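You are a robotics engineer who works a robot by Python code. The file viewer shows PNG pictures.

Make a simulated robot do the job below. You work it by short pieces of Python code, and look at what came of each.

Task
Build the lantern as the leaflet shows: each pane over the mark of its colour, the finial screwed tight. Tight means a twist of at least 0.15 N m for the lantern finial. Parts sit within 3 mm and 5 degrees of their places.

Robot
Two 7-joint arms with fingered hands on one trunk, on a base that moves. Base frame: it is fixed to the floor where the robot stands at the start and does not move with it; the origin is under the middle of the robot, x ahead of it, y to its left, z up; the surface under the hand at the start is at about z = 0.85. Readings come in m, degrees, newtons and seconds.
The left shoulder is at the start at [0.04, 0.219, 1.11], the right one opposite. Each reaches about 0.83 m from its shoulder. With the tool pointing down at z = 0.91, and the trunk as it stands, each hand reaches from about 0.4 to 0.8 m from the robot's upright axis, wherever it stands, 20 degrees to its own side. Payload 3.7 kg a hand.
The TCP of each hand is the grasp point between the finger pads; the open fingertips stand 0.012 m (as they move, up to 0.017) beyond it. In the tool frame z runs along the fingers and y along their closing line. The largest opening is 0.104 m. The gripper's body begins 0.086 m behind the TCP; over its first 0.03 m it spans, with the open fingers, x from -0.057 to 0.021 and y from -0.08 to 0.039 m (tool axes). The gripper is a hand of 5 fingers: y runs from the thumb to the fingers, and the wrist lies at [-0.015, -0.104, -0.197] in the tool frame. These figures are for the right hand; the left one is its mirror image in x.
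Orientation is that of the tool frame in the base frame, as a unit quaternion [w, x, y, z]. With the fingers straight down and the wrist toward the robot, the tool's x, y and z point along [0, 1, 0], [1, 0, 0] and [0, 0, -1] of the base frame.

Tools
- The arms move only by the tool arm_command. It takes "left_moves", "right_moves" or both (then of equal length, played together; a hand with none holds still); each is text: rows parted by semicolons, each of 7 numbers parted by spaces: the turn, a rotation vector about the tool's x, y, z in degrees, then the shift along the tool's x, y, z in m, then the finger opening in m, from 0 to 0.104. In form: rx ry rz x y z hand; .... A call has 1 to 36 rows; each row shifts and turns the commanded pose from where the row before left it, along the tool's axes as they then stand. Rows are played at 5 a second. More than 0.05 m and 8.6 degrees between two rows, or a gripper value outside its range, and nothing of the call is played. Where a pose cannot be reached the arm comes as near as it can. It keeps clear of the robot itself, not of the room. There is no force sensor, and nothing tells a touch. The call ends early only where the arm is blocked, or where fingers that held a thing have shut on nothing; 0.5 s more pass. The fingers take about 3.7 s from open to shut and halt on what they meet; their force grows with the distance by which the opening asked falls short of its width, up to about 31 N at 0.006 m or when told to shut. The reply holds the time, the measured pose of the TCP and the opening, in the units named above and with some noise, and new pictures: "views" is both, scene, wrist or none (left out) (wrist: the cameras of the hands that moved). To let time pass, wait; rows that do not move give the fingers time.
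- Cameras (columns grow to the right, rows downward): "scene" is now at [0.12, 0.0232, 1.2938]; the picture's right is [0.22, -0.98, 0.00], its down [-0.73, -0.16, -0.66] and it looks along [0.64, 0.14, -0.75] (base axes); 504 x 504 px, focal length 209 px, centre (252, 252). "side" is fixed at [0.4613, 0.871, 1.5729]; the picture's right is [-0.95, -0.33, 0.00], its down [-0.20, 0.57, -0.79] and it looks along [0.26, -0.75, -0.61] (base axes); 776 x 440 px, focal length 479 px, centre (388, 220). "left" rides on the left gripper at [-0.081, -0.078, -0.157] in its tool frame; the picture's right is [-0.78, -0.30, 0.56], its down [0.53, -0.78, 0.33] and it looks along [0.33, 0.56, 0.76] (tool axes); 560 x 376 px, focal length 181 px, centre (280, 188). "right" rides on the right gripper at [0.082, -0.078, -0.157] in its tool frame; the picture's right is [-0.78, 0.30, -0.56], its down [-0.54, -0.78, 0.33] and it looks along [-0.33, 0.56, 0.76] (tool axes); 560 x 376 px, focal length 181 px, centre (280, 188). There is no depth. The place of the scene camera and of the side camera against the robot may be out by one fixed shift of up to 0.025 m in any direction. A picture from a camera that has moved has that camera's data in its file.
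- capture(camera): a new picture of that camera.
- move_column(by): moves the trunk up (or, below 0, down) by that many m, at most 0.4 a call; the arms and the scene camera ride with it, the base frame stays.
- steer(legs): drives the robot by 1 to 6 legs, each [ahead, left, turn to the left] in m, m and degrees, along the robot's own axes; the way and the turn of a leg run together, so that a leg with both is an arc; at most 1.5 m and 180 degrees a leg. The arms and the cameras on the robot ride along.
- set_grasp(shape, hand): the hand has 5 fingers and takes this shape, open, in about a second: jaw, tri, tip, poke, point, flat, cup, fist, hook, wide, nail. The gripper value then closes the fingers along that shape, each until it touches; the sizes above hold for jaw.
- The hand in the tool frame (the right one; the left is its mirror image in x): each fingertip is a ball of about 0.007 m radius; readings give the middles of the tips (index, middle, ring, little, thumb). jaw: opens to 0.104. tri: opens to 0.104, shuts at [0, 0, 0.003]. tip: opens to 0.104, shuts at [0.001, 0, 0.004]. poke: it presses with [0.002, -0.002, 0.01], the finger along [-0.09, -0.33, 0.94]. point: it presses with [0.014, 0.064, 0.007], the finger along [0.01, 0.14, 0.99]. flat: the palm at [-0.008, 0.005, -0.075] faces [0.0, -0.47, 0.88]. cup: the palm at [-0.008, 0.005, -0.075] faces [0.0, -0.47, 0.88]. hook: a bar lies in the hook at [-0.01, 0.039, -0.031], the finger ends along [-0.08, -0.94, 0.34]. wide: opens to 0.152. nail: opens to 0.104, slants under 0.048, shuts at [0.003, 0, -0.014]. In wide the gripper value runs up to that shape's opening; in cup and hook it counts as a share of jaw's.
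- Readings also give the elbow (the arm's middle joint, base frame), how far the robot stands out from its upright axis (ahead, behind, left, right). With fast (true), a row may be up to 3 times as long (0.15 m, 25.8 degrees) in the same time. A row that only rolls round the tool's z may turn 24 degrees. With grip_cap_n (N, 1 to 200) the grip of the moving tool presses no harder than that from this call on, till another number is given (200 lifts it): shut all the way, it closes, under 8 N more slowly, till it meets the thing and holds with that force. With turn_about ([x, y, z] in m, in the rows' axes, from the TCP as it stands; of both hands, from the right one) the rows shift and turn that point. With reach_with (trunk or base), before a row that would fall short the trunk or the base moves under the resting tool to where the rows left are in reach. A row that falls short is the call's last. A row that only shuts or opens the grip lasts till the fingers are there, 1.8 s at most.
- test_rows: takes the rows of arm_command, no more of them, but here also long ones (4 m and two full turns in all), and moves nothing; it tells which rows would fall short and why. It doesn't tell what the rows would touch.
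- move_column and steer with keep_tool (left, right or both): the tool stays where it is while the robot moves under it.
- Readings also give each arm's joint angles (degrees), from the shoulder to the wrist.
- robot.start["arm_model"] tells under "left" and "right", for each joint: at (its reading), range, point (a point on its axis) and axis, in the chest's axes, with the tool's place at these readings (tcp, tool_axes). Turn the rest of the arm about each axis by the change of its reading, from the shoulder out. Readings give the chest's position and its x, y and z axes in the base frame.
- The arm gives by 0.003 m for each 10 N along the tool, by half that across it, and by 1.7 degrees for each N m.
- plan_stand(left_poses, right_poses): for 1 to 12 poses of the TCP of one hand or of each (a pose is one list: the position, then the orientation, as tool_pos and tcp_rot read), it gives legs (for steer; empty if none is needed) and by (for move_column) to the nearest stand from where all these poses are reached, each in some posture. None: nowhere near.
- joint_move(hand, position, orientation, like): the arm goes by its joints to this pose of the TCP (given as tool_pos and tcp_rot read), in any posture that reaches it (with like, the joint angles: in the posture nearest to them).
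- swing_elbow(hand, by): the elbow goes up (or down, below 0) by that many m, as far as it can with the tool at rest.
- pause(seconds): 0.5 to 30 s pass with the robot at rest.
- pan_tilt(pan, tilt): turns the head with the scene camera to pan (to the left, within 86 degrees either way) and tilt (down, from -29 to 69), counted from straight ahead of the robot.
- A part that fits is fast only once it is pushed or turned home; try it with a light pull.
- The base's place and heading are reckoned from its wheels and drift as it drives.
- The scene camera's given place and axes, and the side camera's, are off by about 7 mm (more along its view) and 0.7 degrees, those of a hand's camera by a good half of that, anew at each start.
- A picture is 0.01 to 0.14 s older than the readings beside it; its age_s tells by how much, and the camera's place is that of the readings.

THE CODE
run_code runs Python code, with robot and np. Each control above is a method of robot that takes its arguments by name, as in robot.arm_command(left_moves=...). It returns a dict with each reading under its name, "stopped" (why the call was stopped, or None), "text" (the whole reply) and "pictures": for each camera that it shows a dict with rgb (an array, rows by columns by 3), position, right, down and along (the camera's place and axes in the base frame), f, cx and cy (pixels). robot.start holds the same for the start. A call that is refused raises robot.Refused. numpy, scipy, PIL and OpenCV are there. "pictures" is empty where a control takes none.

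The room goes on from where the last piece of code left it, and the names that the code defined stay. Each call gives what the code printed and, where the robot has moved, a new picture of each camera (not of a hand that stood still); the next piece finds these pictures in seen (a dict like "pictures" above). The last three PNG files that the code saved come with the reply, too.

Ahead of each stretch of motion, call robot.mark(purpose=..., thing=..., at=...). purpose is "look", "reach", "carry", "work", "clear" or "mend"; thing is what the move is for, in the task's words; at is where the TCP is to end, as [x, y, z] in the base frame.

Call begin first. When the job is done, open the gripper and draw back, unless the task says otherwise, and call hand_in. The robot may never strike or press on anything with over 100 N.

Request:
begin()

```text
The code runs in /workdir/runs/start0.
time: 0.0
left_tool_pos: [0.4688, 0.3086, 1.1844]
left_tcp_rot: [0.001, 0.707, 0.707, -0.001]
left_width: 0.1037
left_shape: jaw
left_fingertips: [[-0.0058, 0.0576, 0.0025], [0.011, 0.0586, 0.0039], [0.0287, 0.0603, -0.0002], [0.0434, 0.0569, -0.0189], [-0.0002, -0.0595, 0.0013]]
left_joint angles: [96.3, 50.7, -40.9, 96.7, 72.2, -115.2, 33.7]
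left_elbow: [0.2467, 0.4543, 1.1497]
right_tool_pos: [0.3531, -0.072, 1.1715]
right_tcp_rot: [-0.001, 0.707, 0.707, 0.0]
right_width: 0.1036
right_shape: jaw
right_fingertips: [[0.0059, 0.0574, 0.003], [-0.011, 0.0593, 0.0039], [-0.0287, 0.0587, 0.0001], [-0.0434, 0.0568, -0.0187], [-0.0006, -0.0591, 0.0024]]
right_joint angles: [117.1, 28.0, -62.2, 116.3, 92.2, -114.5, 86.7]
right_elbow: [0.292, -0.3523, 1.2505]
trunk travel left (down, up): [-0.348, 0.124]
robot x, y, heading: [-0.0, -0.0034, 0.0]
stands out: [0.545, 0.375, 0.536, 0.423]
chest position: [0.0015, 0.0018, 1.111]
chest axes: [[1.0, 0.0, -0.0017], [0.0, 1.0, -0.001], [0.0017, 0.001, 1.0]]
head pan, tilt: [12.6, 48.6]
at 0 s; pictures: scene, right, left, side
```

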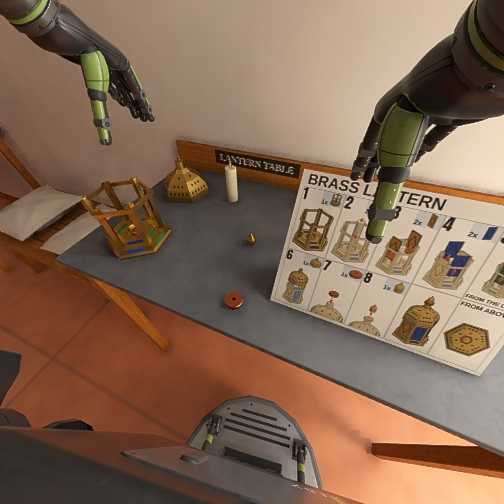

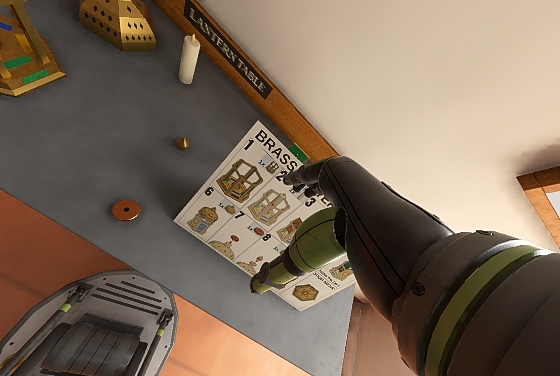

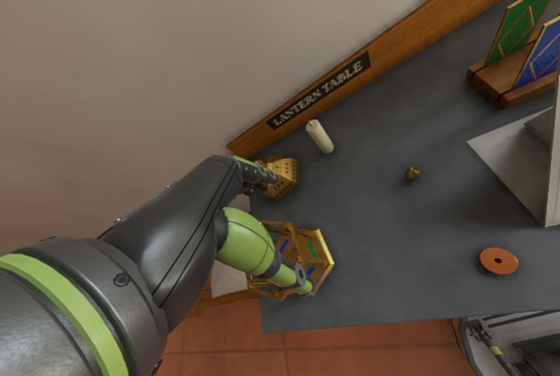

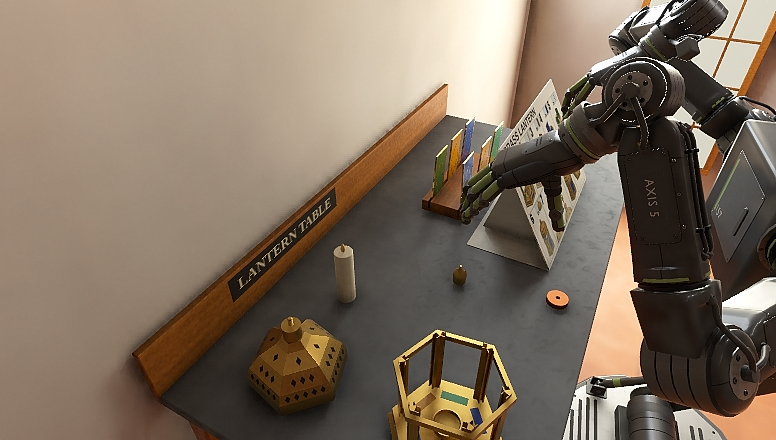

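```python
from PIL import Image
import numpy as np, os
print(os.getcwd())
st=robot.start
print(st.keys())
for k,p in st['pictures'].items():
    print(k,{a:(b if a!='rgb' else b.shape) for a,b in p.items()})
def save(p,name,box=None,s=3):
    im=Image.fromarray(p['rgb'] if isinstance(p,dict) else p)
    if box: im=im.crop(box)
    im=im.resize((int(im.width*s),int(im.height*s)),Image.LANCZOS)
    im.save(name)
save(st['pictures']['scene'],'a.png',(260,160,504,390),5)
save(st['pictures']['side'],'b.png',(380,70,640,320),4)
save(st['pictures']['side'],'c.png',(220,220,600,440),3)
print(st['arm_model'])
```

```text
/workdir/runs/start0
dict_keys(['stopped', 'text', 'time', 'left_tool_pos', 'left_tcp_rot', 'left_width', 'left_shape', 'left_fingertips', 'left_joint angles', 'left_elbow', 'right_tool_pos', 'right_tcp_rot', 'right_width', 'right_shape', 'right_fingertips', 'right_joint angles', 'right_elbow', 'trunk travel left (down, up)', 'robot x, y, heading', 'stands out', 'chest position', 'chest axes', 'head pan, tilt', 'pictures', 'arm_model'])
scene {'position': array([0.12  , 0.0232, 1.2938]), 'right': array([ 2.190e-01, -9.757e-01,  6.000e-04]), 'down': array([-0.7326, -0.1648, -0.6605]), 'along': array([ 0.6445,  0.1442, -0.7509]), 'f': 208.8, 'cx': 252.0, 'cy': 252.0, 'age_s': 0.063, 'rgb': (504, 504, 3)}
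right {'position': array([0.2755, 0.0106, 1.3282]), 'right': array([ 0.2962, -0.776 ,  0.5569]), 'down': array([-0.7782, -0.5341, -0.3304]), 'along': array([ 0.5538, -0.3355, -0.762 ]), 'f': 181.2, 'cx': 280.0, 'cy': 188.0, 'age_s': 0.089, 'rgb': (376, 560, 3)}
left {'position': array([0.3907, 0.2289, 1.3424]), 'right': array([-0.2972, -0.7775, -0.5542]), 'down': array([-0.7775,  0.534 , -0.3321]), 'along': array([ 0.5542,  0.3322, -0.7633]), 'f': 181.2, 'cx': 280.0, 'cy': 188.0, 'age_s': 0.091, 'rgb': (376, 560, 3)}
side {'position': array([0.4613, 0.871 , 1.5729]), 'right': array([-0.9453, -0.3263,  0.    ]), 'down': array([-0.198 ,  0.5735, -0.7949]), 'along': array([ 0.2594, -0.7514, -0.6067]), 'f': 479.4, 'cx': 388.0, 'cy': 220.0, 'age_s': 0.063, 'rgb': (440, 776, 3)}
{'left': {'at': [96.27, 50.67, -40.85, 96.66, 72.22, -115.23, 33.69], 'range': [[-66.0, 170.0], [-23.0, 147.0], [-147.0, 147.0], [2.0, 144.0], [-164.0, 164.0], [-115.0, 115.0], [-172.0, 172.0]], 'point': [[0.0382, 0.1495, 0.0008], [0.0382, 0.2181, 0.0009], [0.0981, 0.2917, 0.0076], [0.2464, 0.4551, 0.0396], [0.292, 0.4224, 0.1172], [0.3603, 0.3224, 0.2752], [0.3935, 0.3224, 0.2314]], 'axis': [[0.0, -1.0, -0.001], [-0.1109, -0.001, 0.9938], [-0.6299, -0.7734, -0.0711], [0.654, -0.4789, -0.5857], [-0.3431, 0.5022, -0.7938], [-0.4424, -0.8319, -0.3351], [-0.6033, -0.0005, 0.7975]], 'slides': [False, False, False, False, False, False, False], 'tcp': [0.4651, 0.3075, 0.0782], 'tool_axes': [[0.0, 1.0, 0.0006], [1.0, 0.0, 0.0018], [0.0018, 0.0006, -1.0]]}, 'right': {'at': [117.1, 27.95, -62.23, 116.29, 92.2, -114.51, 86.67], 'range': [[-66.0, 170.0], [-23.0, 147.0], [-147.0, 147.0], [2.0, 144.0], [-164.0, 164.0], [-115.0, 115.0], [-172.0, 172.0]], 'point': [[0.0382, -0.1517, 0.0005], [0.0382, -0.2202, 0.0004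], [0.113, -0.2649, 0.0388], [0.2905, -0.3534, 0.1404], [0.2865, -0.2698, 0.1871], [0.2451, -0.0891, 0.2595], [0.2783, -0.089, 0.2156]], 'axis': [[0.0, -1.0, -0.001], [0.457, 0.0009, -0.8895], [0.7857, -0.4692, 0.4032], [-0.5986, -0.4122, 0.6868], [-0.2081, 0.908, 0.3636], [0.796, -0.0589, 0.6024], [0.6035, 0.0008, -0.7974]], 'slides': [False, False, False, False, False, False, False], 'tcp': [0.3499, -0.0738, 0.0625], 'tool_axes': [[0.0002, 1.0, 0.0011], [1.0, -0.0002, 0.0021], [0.0021, 0.0011, -1.0]]}}
at 0 s; pictures: a.png, b.png, c.png
```

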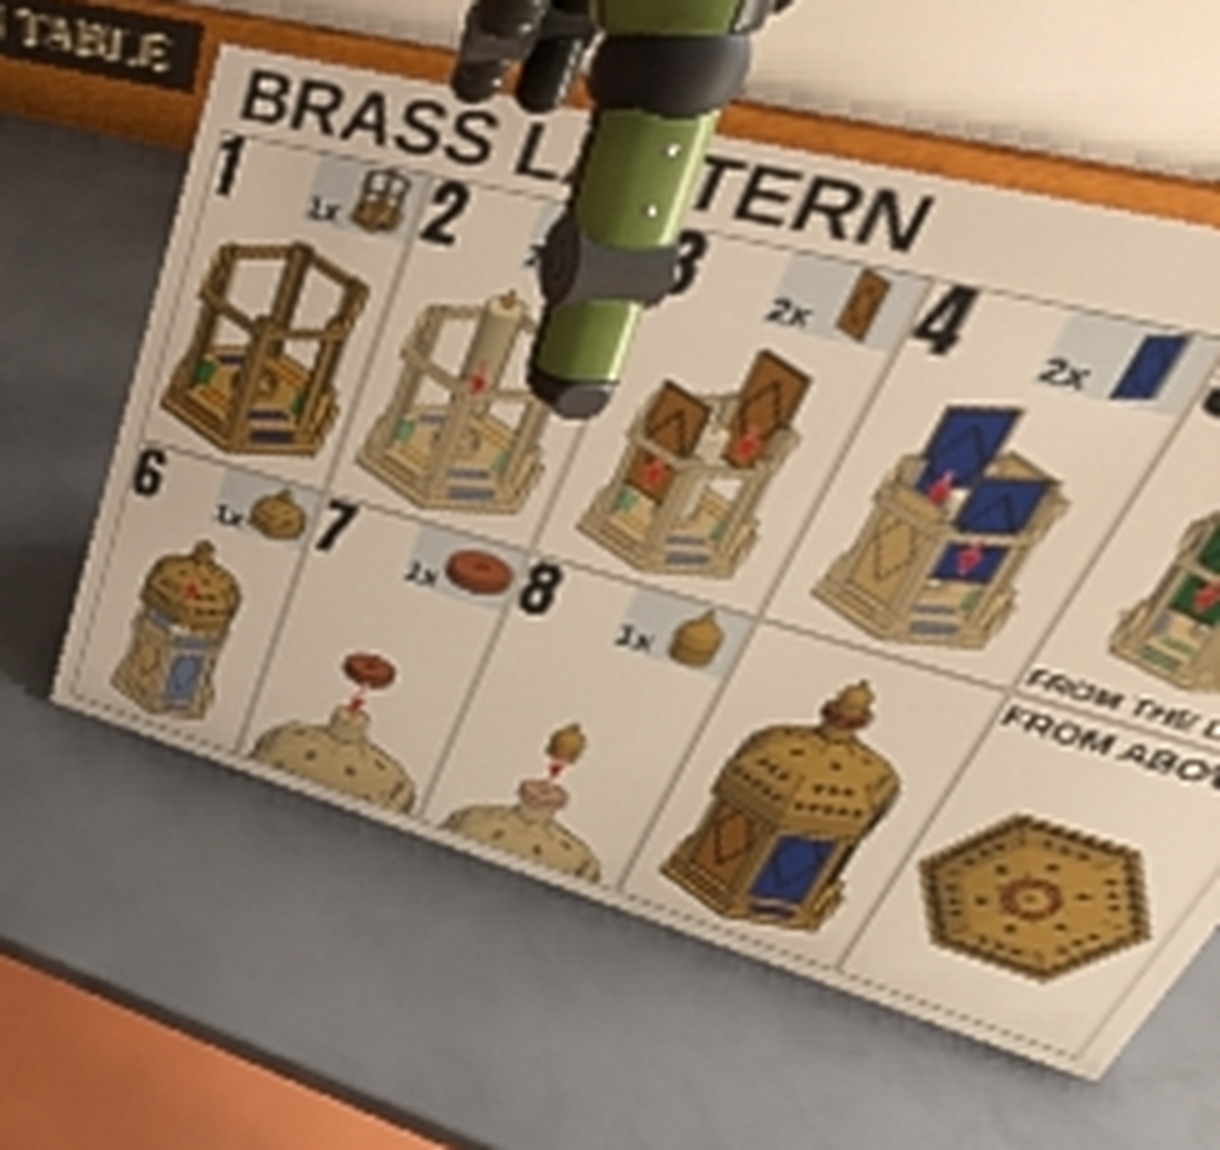

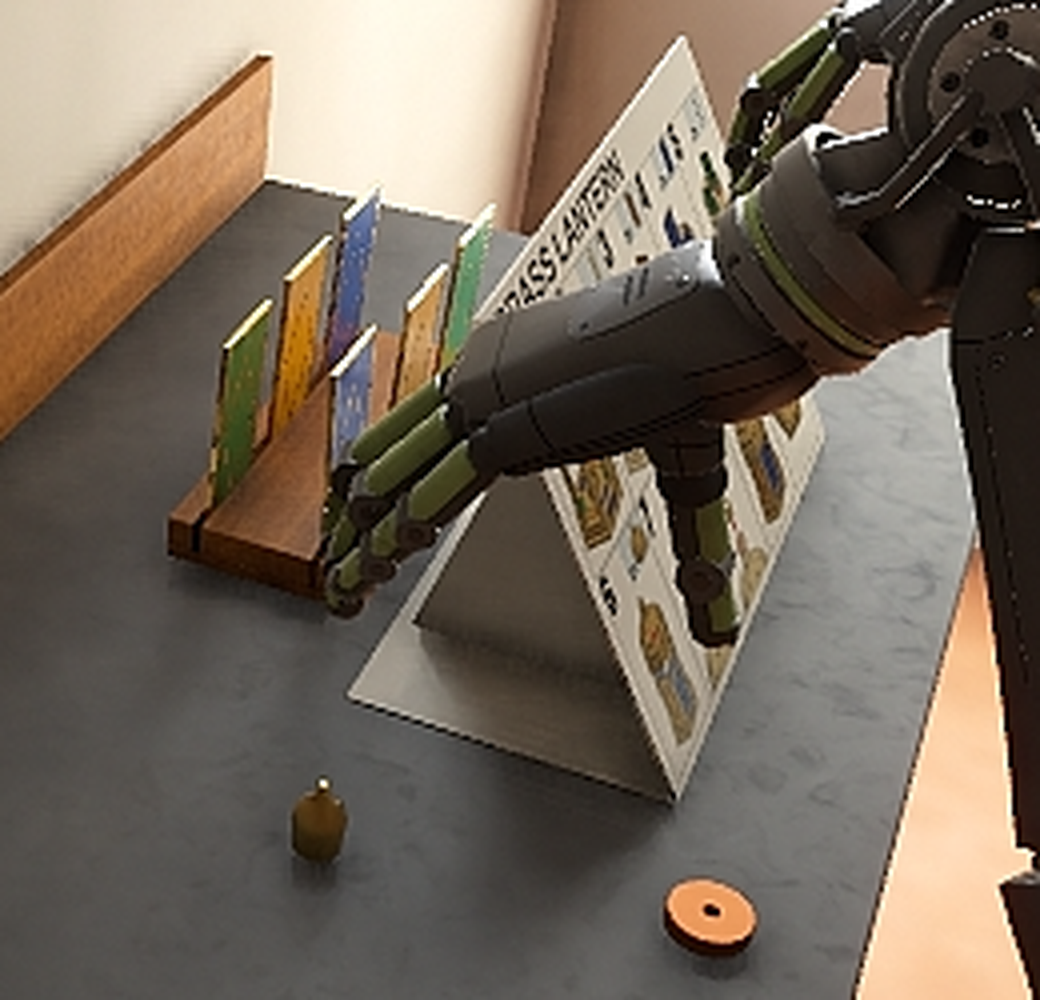

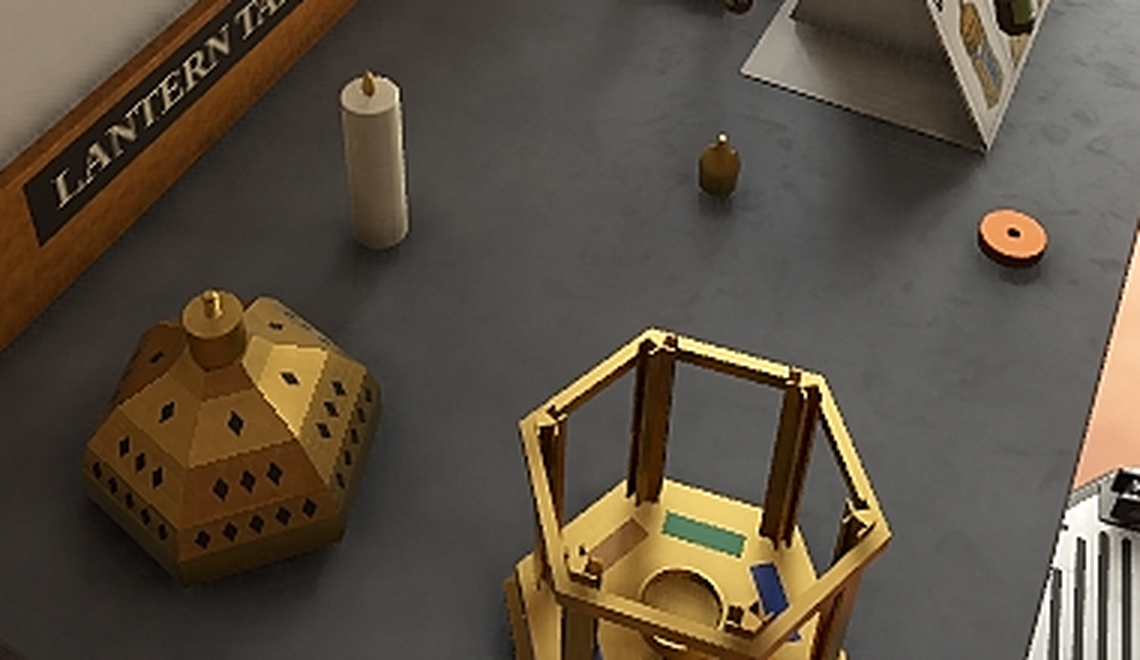

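```python
robot.mark(purpose="look",thing="leaflet",at=list(st['right_tool_pos']))
r=robot.pan_tilt(pan=-22,tilt=42)
print(r['text'])
p=r['pictures']['scene']
P_leaf=p
def avgcap(cam,n=6):
    ps=[robot.capture(camera=cam)['pictures'][cam] for _ in range(n)]
    q=dict(ps[-1]); q['rgb']=np.mean([x['rgb'].astype(float) for x in ps],0).round().astype(np.uint8)
    for k in ['position','right','down','along']:
        q[k]=np.mean([x[k] for x in ps],0)
    return q
P_leaf=avgcap('scene')
save(P_leaf,'a.png',(100,120,420,400),4)
```

```text
time: 1.4
left_tool_pos: [0.4686, 0.3086, 1.1848]
left_tcp_rot: [0.001, 0.707, 0.707, -0.001]
left_width: 0.1037
left_shape: jaw
left_fingertips: [[-0.0058, 0.0576, 0.0025], [0.011, 0.0586, 0.0039], [0.0287, 0.0603, -0.0002], [0.0434, 0.0569, -0.0189], [-0.0002, -0.0595, 0.0013]]
left_joint angles: [96.3, 50.6, -40.8, 96.6, 72.3, -115.3, 33.7]
left_elbow: [0.2467, 0.4543, 1.1497]
right_tool_pos: [0.353, -0.0721, 1.1718]
right_tcp_rot: [0.0, 0.707, 0.707, -0.001]
right_width: 0.1036
right_shape: jaw
right_fingertips: [[0.0059, 0.0574, 0.003], [-0.011, 0.0593, 0.0039], [-0.0287, 0.0587, 0.0001], [-0.0434, 0.0568, -0.0187], [-0.0006, -0.0591, 0.0024]]
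right_joint angles: [117.1, 27.9, -62.2, 116.2, 92.3, -114.6, 86.6]
right_elbow: [0.292, -0.3523, 1.2505]
trunk travel left (down, up): [-0.348, 0.124]
robot x, y, heading: [-0.0, -0.0034, 0.0]
stands out: [0.545, 0.375, 0.536, 0.423]
chest position: [0.0015, 0.0018, 1.111]
chest axes: [[1.0, 0.0, -0.0016], [0.0, 1.0, -0.001], [0.0016, 0.001, 1.0]]
head pan, tilt: [-21.9, 42.1]
at 1 s; pictures: scene, side, a.png
```

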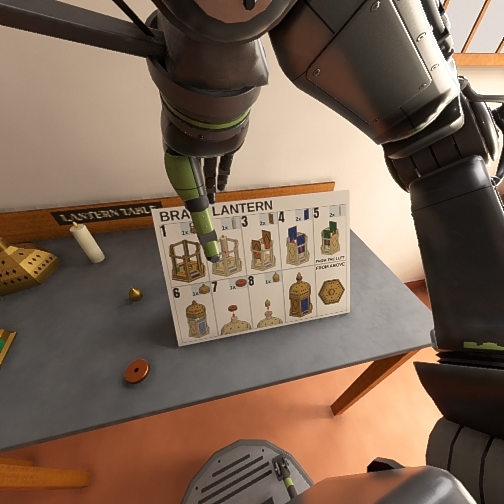

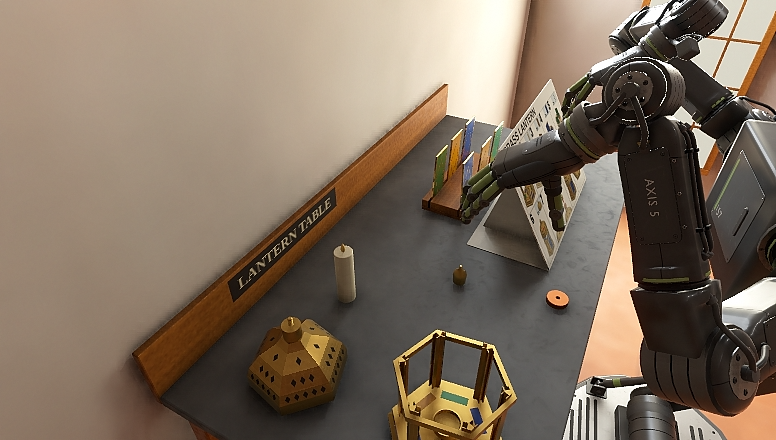

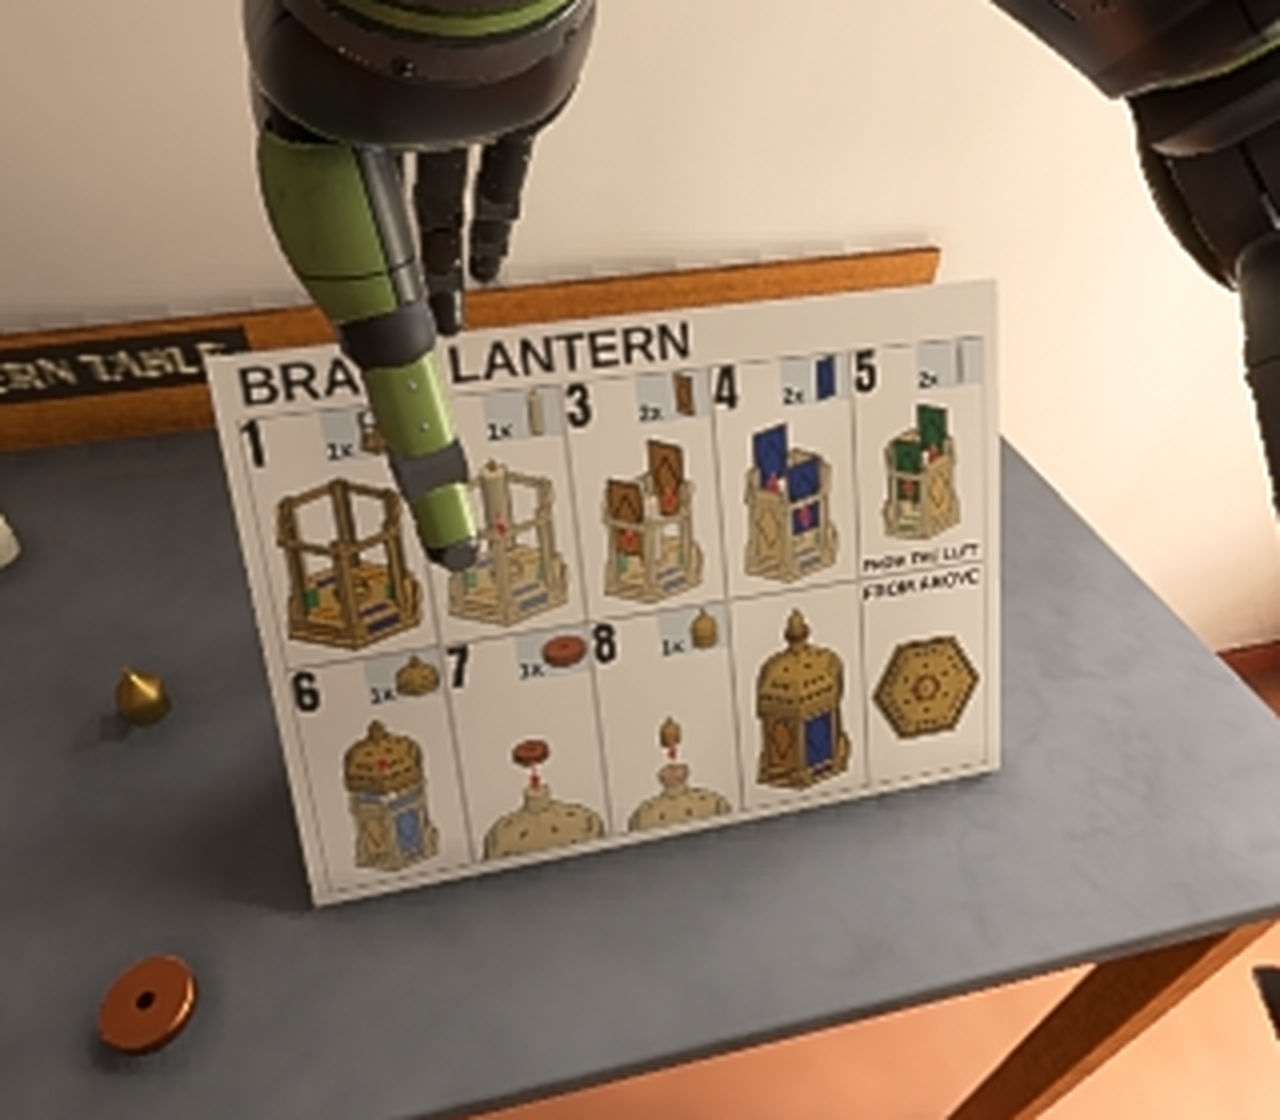

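```python
S0=st['pictures']['scene']
L0=avgcap('left',8); R0=avgcap('right',8); D0=avgcap('side',8)
from PIL import ImageDraw
def zoom(p,name,box,s=6,grid=10,pts=None):
    im=Image.fromarray(p['rgb']).crop(box)
    im=im.resize((int(im.width*s),int(im.height*s)),Image.BICUBIC)
    d=ImageDraw.Draw(im)
    x0,y0,x1,y1=box
    if grid:
      for x in range((x0//grid+1)*grid,x1,grid):
        d.line([((x-x0)*s,0),((x-x0)*s,8)],fill=(0,255,255)); d.text(((x-x0)*s+2,8),str(x),fill=(0,255,255))
        for y in range((y0//grid+1)*grid,y1,grid):
            d.point([((x-x0)*s,(y-y0)*s)],fill=(0,255,255))
      for y in range((y0//grid+1)*grid,y1,grid):
        d.line([(0,(y-y0)*s),(8,(y-y0)*s)],fill=(0,255,255)); d.text((10,(y-y0)*s-4),str(y),fill=(0,255,255))
    if pts is not None:
        for u,v in pts:
            X,Y=(u-x0)*s,(v-y0)*s
            d.ellipse([X-2,Y-2,X+2,Y+2],outline=(255,0,255))
    im.save(name); return im
zoom(S0,'a.png',(70,140,270,320),6)
zoom(L0,'b.png',(220,100,440,320),5)
zoom(R0,'c.png',(0,0,240,240),5)
```

```text
at 1 s; pictures: a.png, b.png, c.png
```

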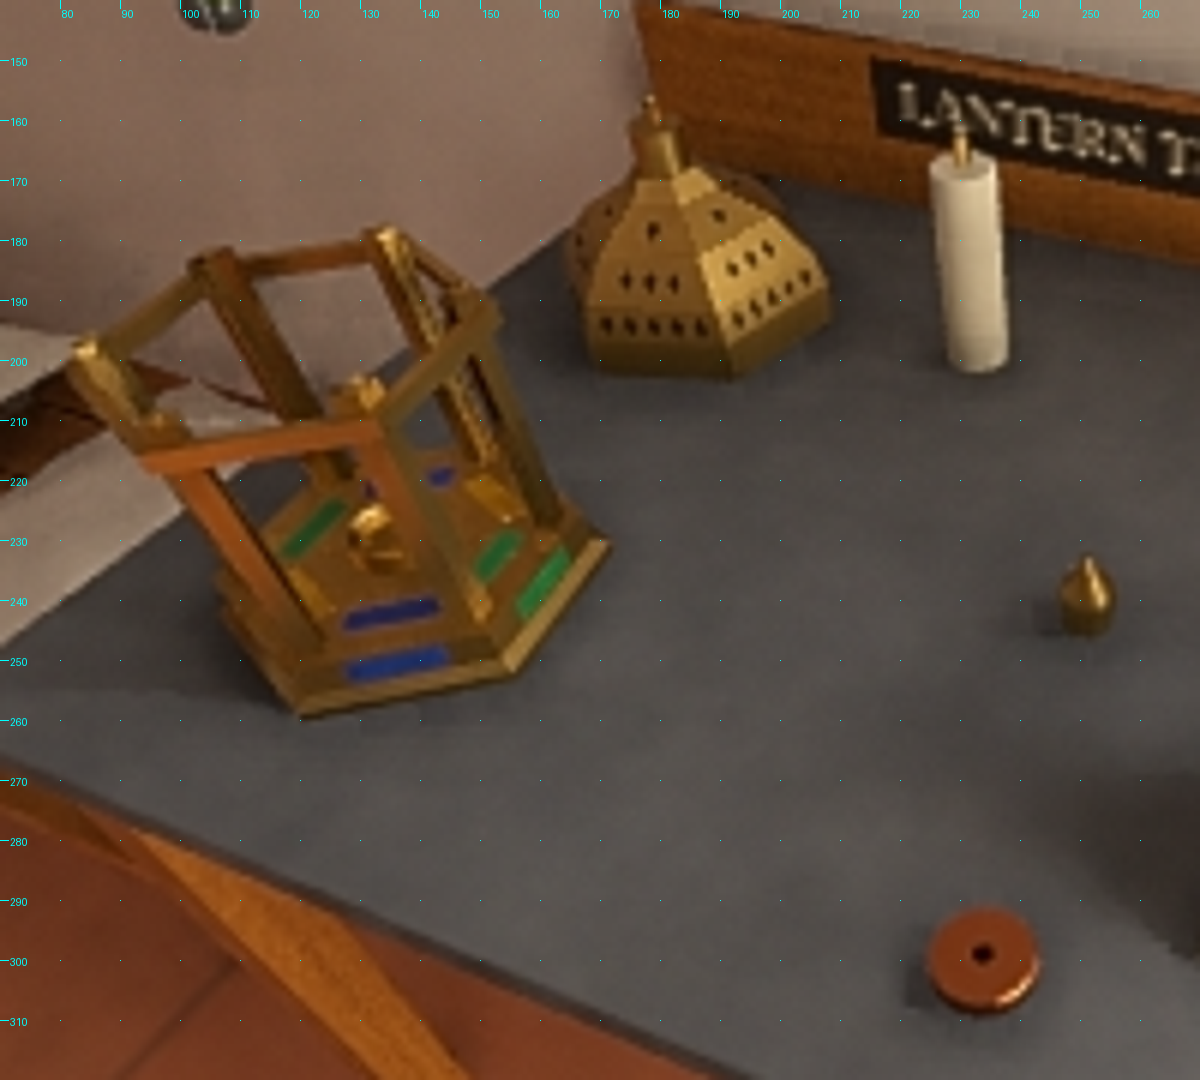

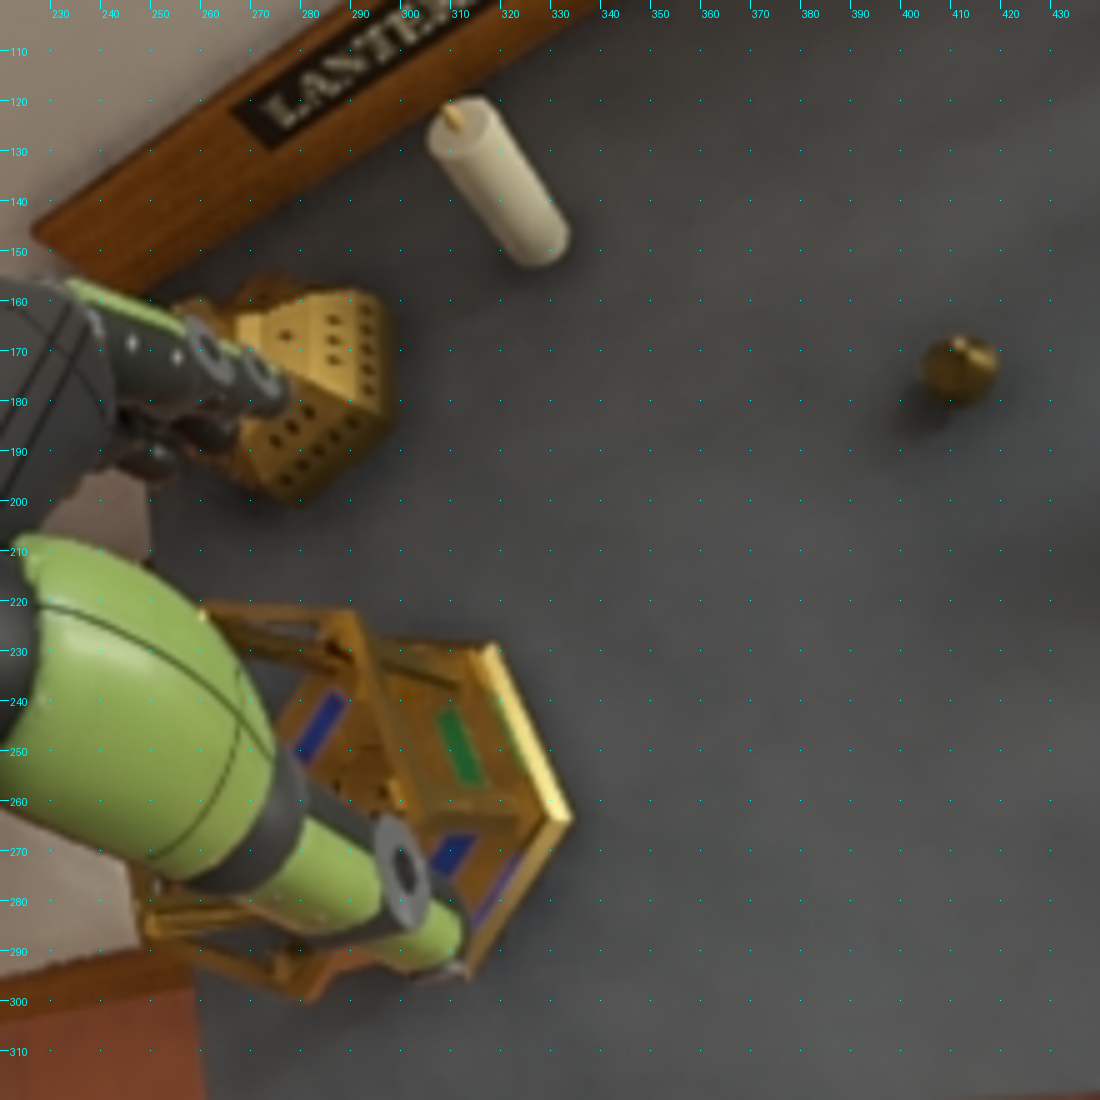

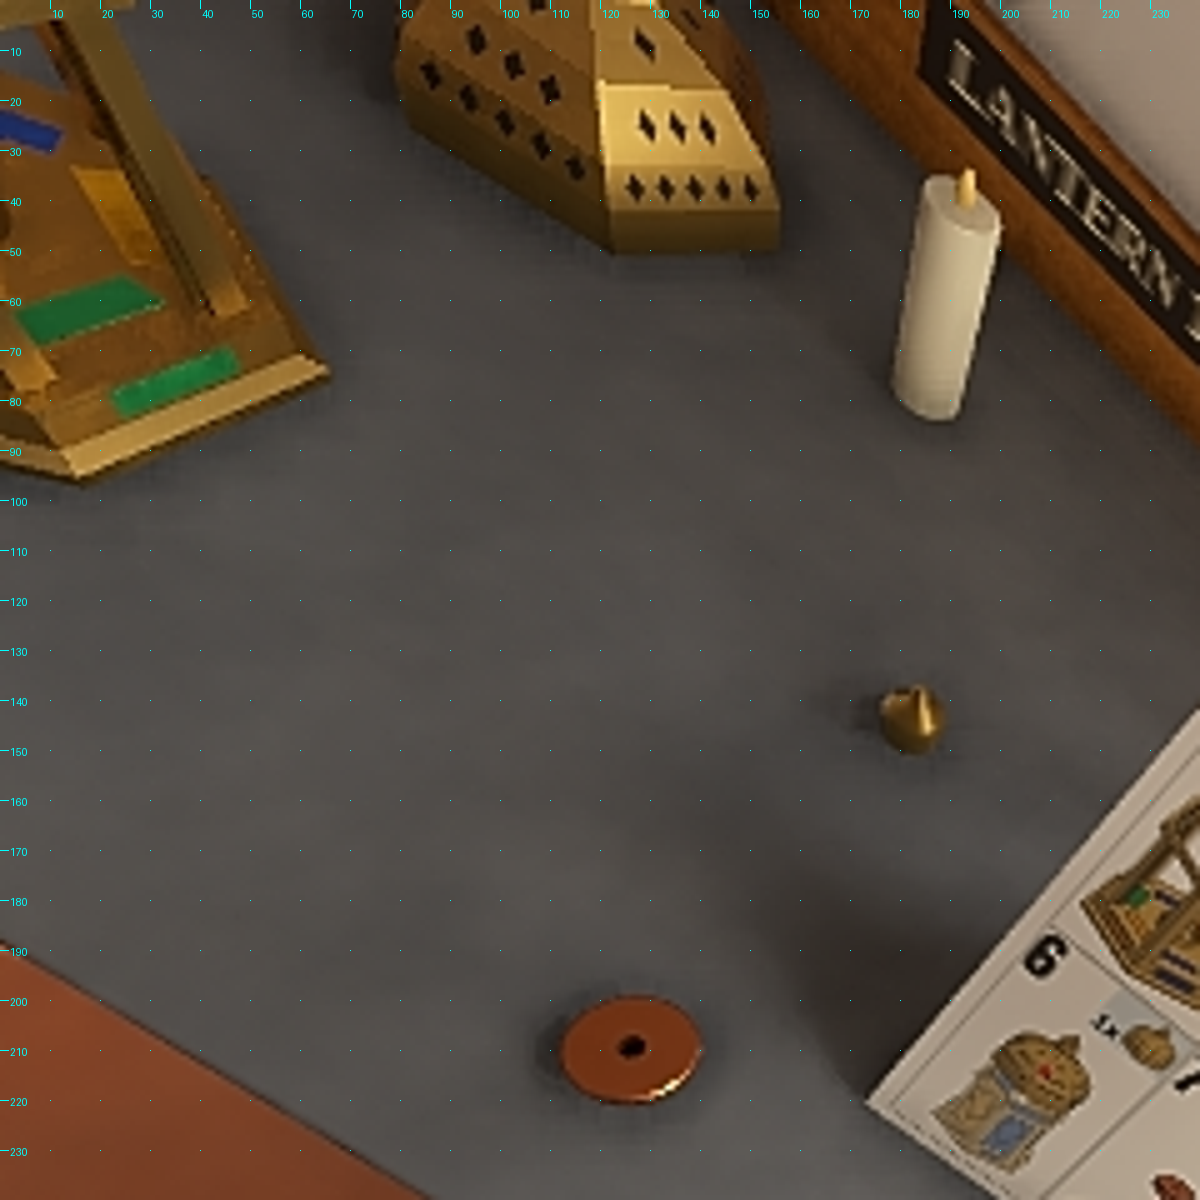

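```python
zoom(D0,'a.png',(380,230,590,440),6)
zoom(L0,'b.png',(400,0,560,290),4)
zoom(D0,'c.png',(400,70,600,280),6)
```

```text
at 1 s; pictures: a.png, b.png, c.png
```

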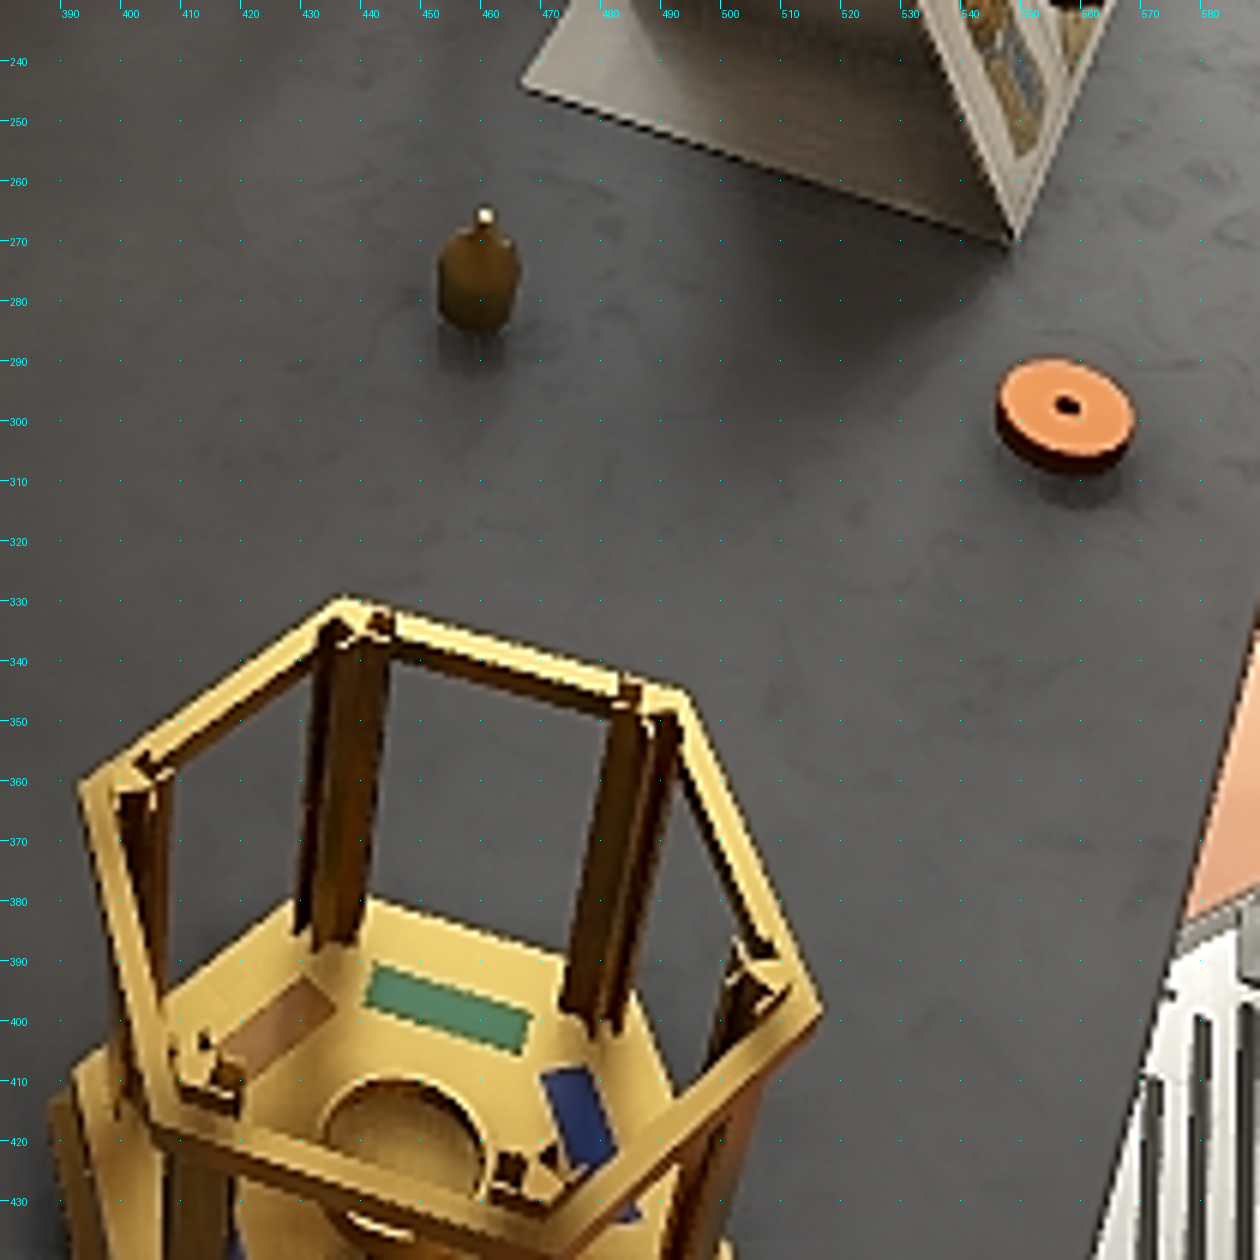

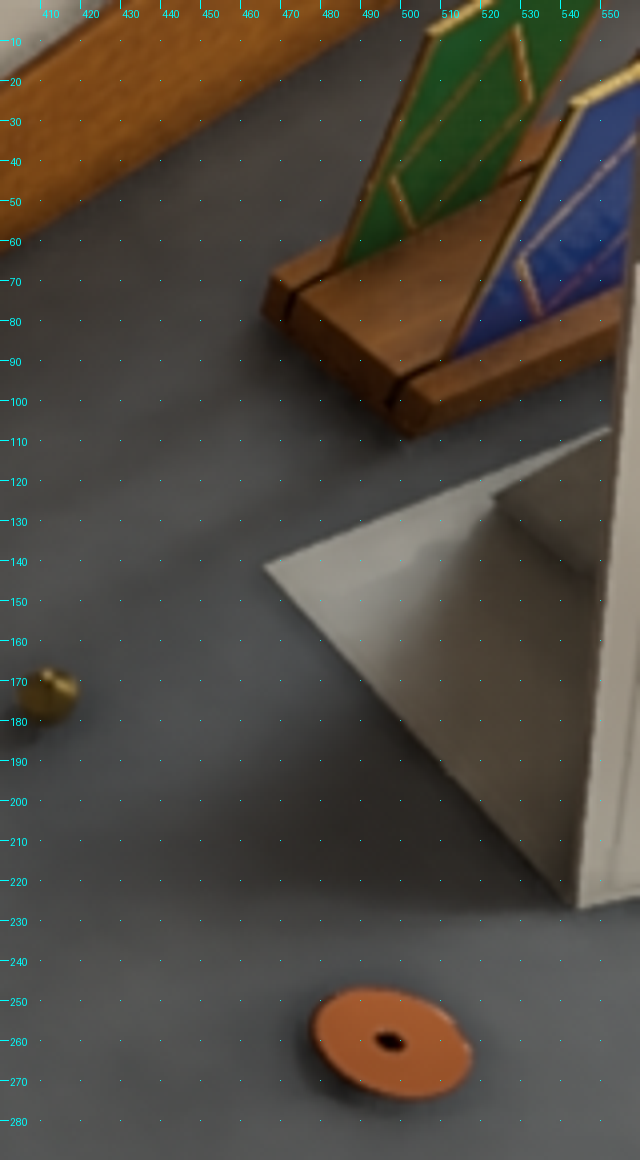

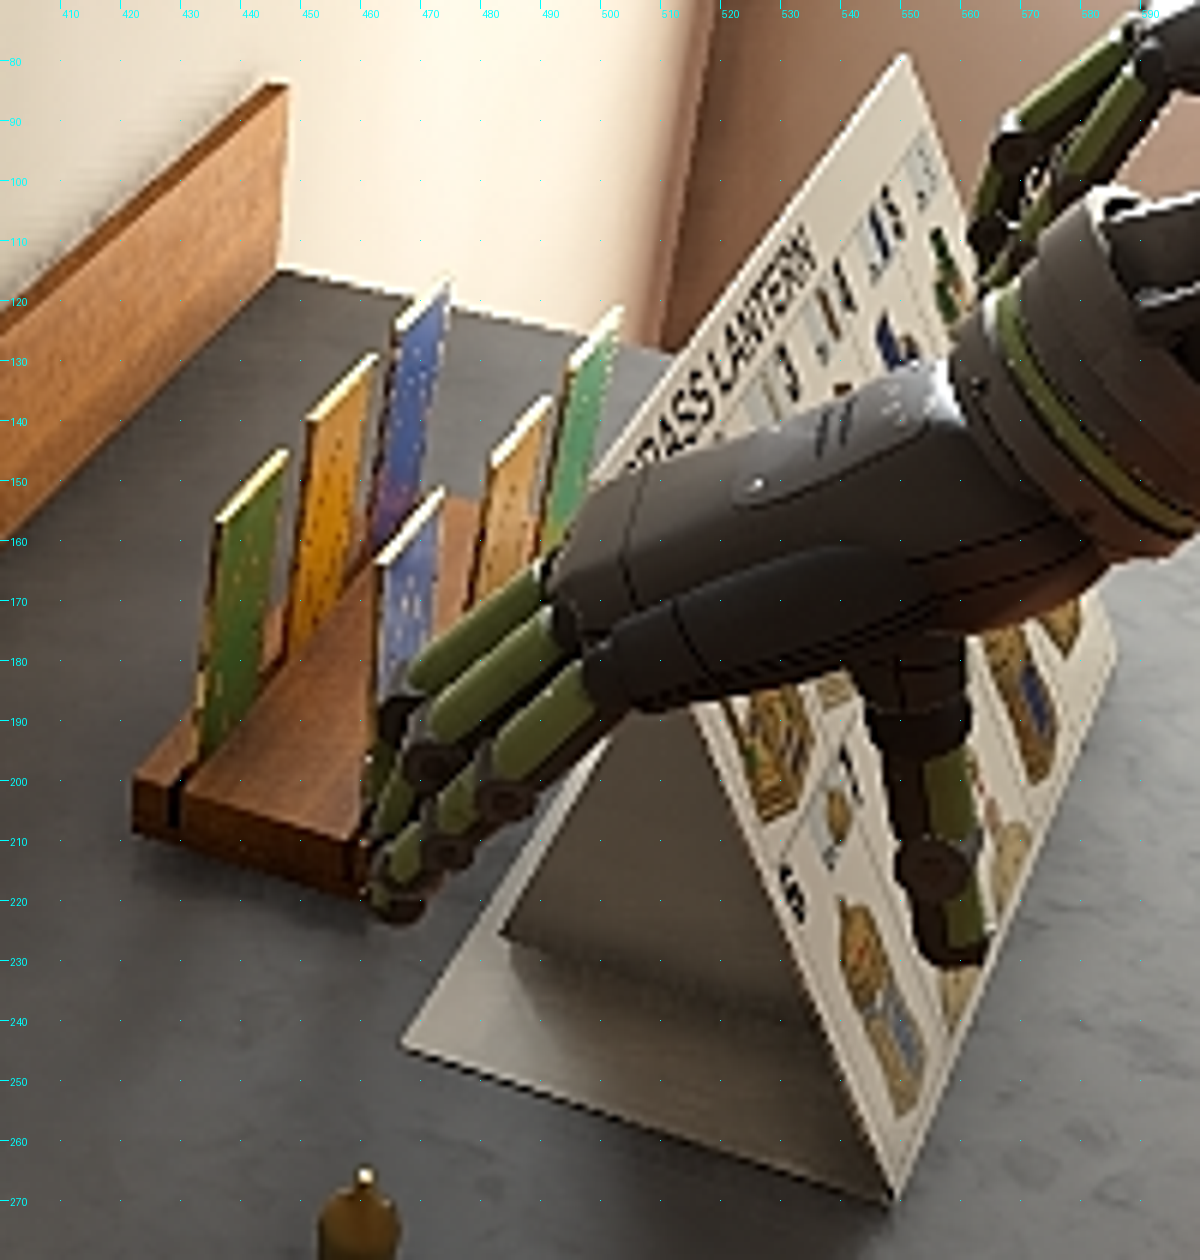

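```python
from scipy.spatial.transform import Rotation as Rot
from scipy.optimize import least_squares
np.set_printoptions(precision=4,suppress=True,linewidth=160)
for p,n in [(S0,'scene'),(P_leaf,'scene'),(L0,'left'),(R0,'right'),(D0,'side')]: p['cam']=n; p['stand']=0
CAL={c:np.zeros(6) for c in ['scene','left','right','side']}
def campose(p,cal=None):
    cal=CAL if cal is None else cal
    R=np.array([p['right'],p['down'],p['along']]).T
    U,_,Vt=np.linalg.svd(R); R=U@Vt
    e=cal[p['cam']]
    return p['position']+R@e[:3], R@Rot.from_rotvec(e[3:6]).as_matrix()
def proj(p,X,cal=None):
    c,R=campose(p,cal); Y=(np.atleast_2d(X)-c)@R
    return np.stack([p['cx']+p['f']*Y[:,0]/Y[:,2],p['cy']+p['f']*Y[:,1]/Y[:,2]],1)
def ray(p,u,v,cal=None):
    c,R=campose(p,cal); d=R@np.array([(u-p['cx'])/p['f'],(v-p['cy'])/p['f'],1]); return c,d/np.linalg.norm(d)
def onz(p,u,v,z):
    c,d=ray(p,u,v); return c+d*(z-c[2])/d[2]
def tri(obs,cal=None):
    A=np.zeros((3,3));b=np.zeros(3)
    for p,u,v in obs:
        c,d=ray(p,u,v,cal);M=np.eye(3)-np.outer(d,d);A+=M;b+=M@c
    return np.linalg.solve(A,b)
OBS={
'washer':[(S0,233.8,298.8),(L0,497.5,260.3),(R0,126.3,209.2),(D0,557.8,297.4),(P_leaf,136.5,369.8)],
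'fintip':[(S0,251.3,233),(L0,412,168),(R0,184.3,138),(D0,460.8,265.5),(P_leaf,132,287.3)],
'wick':[(S0,230,162.3),(L0,309.3,121.6),(R0,193.6,34.3),(D0,342.7,244)],
'leafBL':[(S0,270,299.8),(L0,544.3,227),(R0,173,220.3),(D0,549.3,270),(P_leaf,178.5,346.8)],
'leafTR':[(D0,550.5,78.7),(P_leaf,349.3,190)],
'leafBR':[(S0,479.6,376.2),(P_leaf,350,312),(D0,586,179)],
'leafTL':[(S0,304.4,168.6),(P_leaf,151.5,208.8),(R0,258,120.5)],
'leafback':[(L0,465.8,141.5),(D0,466.8,243.7)],
'greenmark':[(S0,152.8,232.5),(L0,311.8,249.4),(R0,17.7,61.8),(D0,454.5,398.3)],
'roofc':[(S0,191.7,203.3),(R0,122.4,50.8)],
'rackc':[(L0,467.8,68.8),(D0,422,199.5)],
'g1TL':[(L0,507,8.5),(D0,436.3,156.7)],
'b1TL':[(L0,543,26),(D0,463.4,164)],
'signBL':[(S0,216,162.2),(L0,274.3,130),(R0,183.6,14.8),(D0,233.7,302.3)],
}
def BA(OBS,sig=0.5):
    names=list(OBS); cams=list(CAL)
    X0=np.array([tri(OBS[n]) for n in names])
    pr={'scene':[.015]*3+[.012]*3,'side':[.015]*3+[.012]*3,'left':[.003]*3+[.006]*3,'right':[.003]*3+[.006]*3}
    def f(x):
        cal={c:x[6*i:6*i+6] for i,c in enumerate(cams)}
        X=x[24:].reshape(-1,3); r=[]
        for n,Xn in zip(names,X):
            for p,u,v in OBS[n]: r+=list((proj(p,Xn,cal)[0]-[u,v])/sig)
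        for c in cams: r+=list(cal[c]/pr[c])
        return np.array(r)
    s=least_squares(f,np.r_[np.concatenate([CAL[c] for c in cams]),X0.ravel()],loss='soft_l1',x_scale=0.01)
    cal={c:s.x[6*i:6*i+6] for i,c in enumerate(cams)}
    X=dict(zip(names,s.x[24:].reshape(-1,3)))
    for n in names: print(n,X[n],[ (p['cam'],np.round(proj(p,X[n],cal)[0]-[u,v],1).tolist()) for p,u,v in OBS[n]])
    for c in cams: print(c,cal[c][:3],np.degrees(cal[c][3:]))
    return cal,X
cal,PX=BA(OBS)
CAL.update(cal)
```

```text
washer [0.3529 0.1164 0.8603] [('scene', [0.2, 0.2]), ('left', [-0.1, -0.0]), ('right', [-0.1, -0.0]), ('side', [0.2, 0.0]), ('scene', [-0.0, -0.2])]
fintip [0.5542 0.1187 0.8916] [('scene', [0.1, -0.2]), ('left', [0.2, 0.4]), ('right', [0.5, 0.0]), ('side', [-0.1, 0.2]), ('scene', [-0.3, -0.0])]
wick [0.7632 0.238  0.9924] [('scene', [-0.4, -0.0]), ('left', [-0.0, -0.1]), ('right', [0.2, 0.1]), ('side', [0.1, 0.1])]
leafBL [0.3733 0.0322 0.8533] [('scene', [0.1, -0.1]), ('left', [0.0, -0.0]), ('right', [-0.4, 0.1]), ('side', [0.2, 0.3]), ('scene', [0.2, -0.7])]
leafTR [ 0.4468 -0.4096  1.1092] [('side', [0.0, 0.0]), ('scene', [0.0, -0.0])]
leafBR [ 0.2997 -0.3813  0.8505] [('scene', [-0.0, 0.2]), ('scene', [-0.1, 0.0]), ('side', [-0.2, -0.3])]
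leafTL [0.5233 0.0043 1.1115] [('scene', [0.3, -0.2]), ('scene', [0.1, 0.3]), ('right', [-0.2, -0.1])]
leafback [0.5609 0.001  0.8546] [('left', [0.0, 0.1]), ('side', [-0.1, -0.1])]
greenmark [0.5032 0.4137 0.8778] [('scene', [-1.0, 0.8]), ('left', [-0.2, -0.3]), ('right', [-0.0, 0.1]), ('side', [-0.1, -0.2])]
roofc [0.7036 0.3774 0.8525] [('scene', [0.2, 0.1]), ('right', [-0.1, -0.1])]
rackc [ 0.6972 -0.1042  0.8789] [('left', [-0.1, -0.2]), ('side', [0.1, 0.2])]
g1TL [ 0.6699 -0.1142  1.0022] [('left', [-0.0, -0.1]), ('side', [0.1, 0.1])]
b1TL [ 0.603  -0.1025  1.0019] [('left', [0.0, 0.1]), ('side', [-0.1, -0.2])]
signBL [0.9426 0.3601 0.8994] [('scene', [0.0, 0.0]), ('left', [0.2, 0.5]), ('right', [0.0, -0.1]), ('side', [-0.1, -0.2])]
scene [ 0.0052 -0.0068 -0.0092] [ 0.5348 -0.2033  0.3249]
left [-0.0002  0.0029  0.004 ] [-0.1635  0.0205  0.3608]
right [-0.0046 -0.002  -0.0038] [ 0.0757 -0.2578  0.5881]
side [ 0.0012 -0.0099  0.0058] [-0.276   0.3534  0.6655]
at 1 s; pictures: none, as the robot has not moved
```

```python
for n,(a,b) in {'g1':((436.3,156.7),(447.2,145)),'a1':((451.5,139.7),(462,129)),'b2':((466.3,125),(474.8,116.8)),'b1':((463.4,164),(473.3,151.3)),'a2':((481.8,147.3),(491.3,136)),'g2':((495,131.8),(503,121.3))}.items():
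    A=onz(D0,*a,1.002);B=onz(D0,*b,1.002);print(n,A,B,np.linalg.norm(A-B),(A+B)/2)
# frame top ring outer corners
ring={'c0':[(D0,437,329),(S0,153.3,190.5),(L0,291,222)],'c1':[(D0,493.8,344.8),(S0,133.3,209.5)],'c2':[(D0,517,398),(S0,93,215.7),(L0,282,300)],'c3':[(D0,472,436.5),(S0,81,200)]}
for n,o in ring.items():
    X=tri(o);print(n,X,[np.round(proj(p,X)[0]-[u,v],1) for p,u,v in o])
for uv in [(437,329),(493.8,344.8),(517,398),(472,436.5),(404.5,417),(392.8,360.5)]: print(onz(D0,*uv,1.0))
print('base',onz(S0,171.5,231.5,.852),onz(S0,155.5,253,.852),onz(S0,120,259.5,.852))
X=tri([(S0,178.3,156),(D0,290.5,318)]);print('stud',X)
print('table',onz(S0,57,259,.85),onz(S0,189,320,.85),onz(P_leaf,431,347,.85),onz(D0,160,399,.85),onz(D0,446,115,.85))
zoom(D0,'a.png',(230,230,380,420),6)
```

```text
g1 [ 0.6702 -0.1151  1.002 ] [ 0.6583 -0.1787  1.002 ] 0.06474069301629606 [ 0.6642 -0.1469  1.002 ]
a1 [ 0.6541 -0.2087  1.002 ] [ 0.6406 -0.2742  1.002 ] 0.06686599158517181 [ 0.6474 -0.2415  1.002 ]
b2 [ 0.6344 -0.3003  1.002 ] [ 0.6219 -0.356   1.002 ] 0.057038749928244946 [ 0.6281 -0.3281  1.002 ]
b1 [ 0.6026 -0.1017  1.002 ] [ 0.5916 -0.1674  1.002 ] 0.06653389521916547 [ 0.5971 -0.1346  1.002 ]
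a2 [ 0.5754 -0.1932  1.002 ] [ 0.5623 -0.2588  1.002 ] 0.06688927890181018 [ 0.5688 -0.226   1.002 ]
g2 [ 0.5567 -0.2846  1.002 ] [ 0.5453 -0.3517  1.002 ] 0.06803963645795631 [ 0.551  -0.3182  1.002 ]
c0 [0.5453 0.3858 1.0001] [array([0.4, 0.1]), array([-0.3,  0.2]), array([-0.1, -0.7])]
c1 [0.4598 0.3885 1.0003] [array([-0.1, -0.1]), array([-0.1,  0.1])]
c2 [0.4164 0.4647 1.0002] [array([ 0.9, -0.6]), array([0.2, 0.8]), array([-1. , -0.9])]
c3 [0.4646 0.5384 1.0029] [array([-0.1, -0.1]), array([-0.,  0.])]
[0.546  0.3858 1.    ]
[0.4595 0.3885 1.    ]
[0.4174 0.4657 1.    ]
[0.4644 0.5368 1.    ]
[0.5516 0.5382 1.    ]
[0.5924 0.4608 1.    ]
base [0.5475 0.3801 0.852 ] [0.4527 0.3825 0.852 ] [0.4088 0.4685 0.852 ]
stud [0.7749 0.4271 0.99  ]
table [0.3732 0.6487 0.85  ] [0.2851 0.2039 0.85  ] [ 0.162  -0.4862  0.85  ] [0.9737 0.5516 0.85  ] [ 0.7611 -0.6612  0.85  ]
at 1 s; pictures: a.png
```

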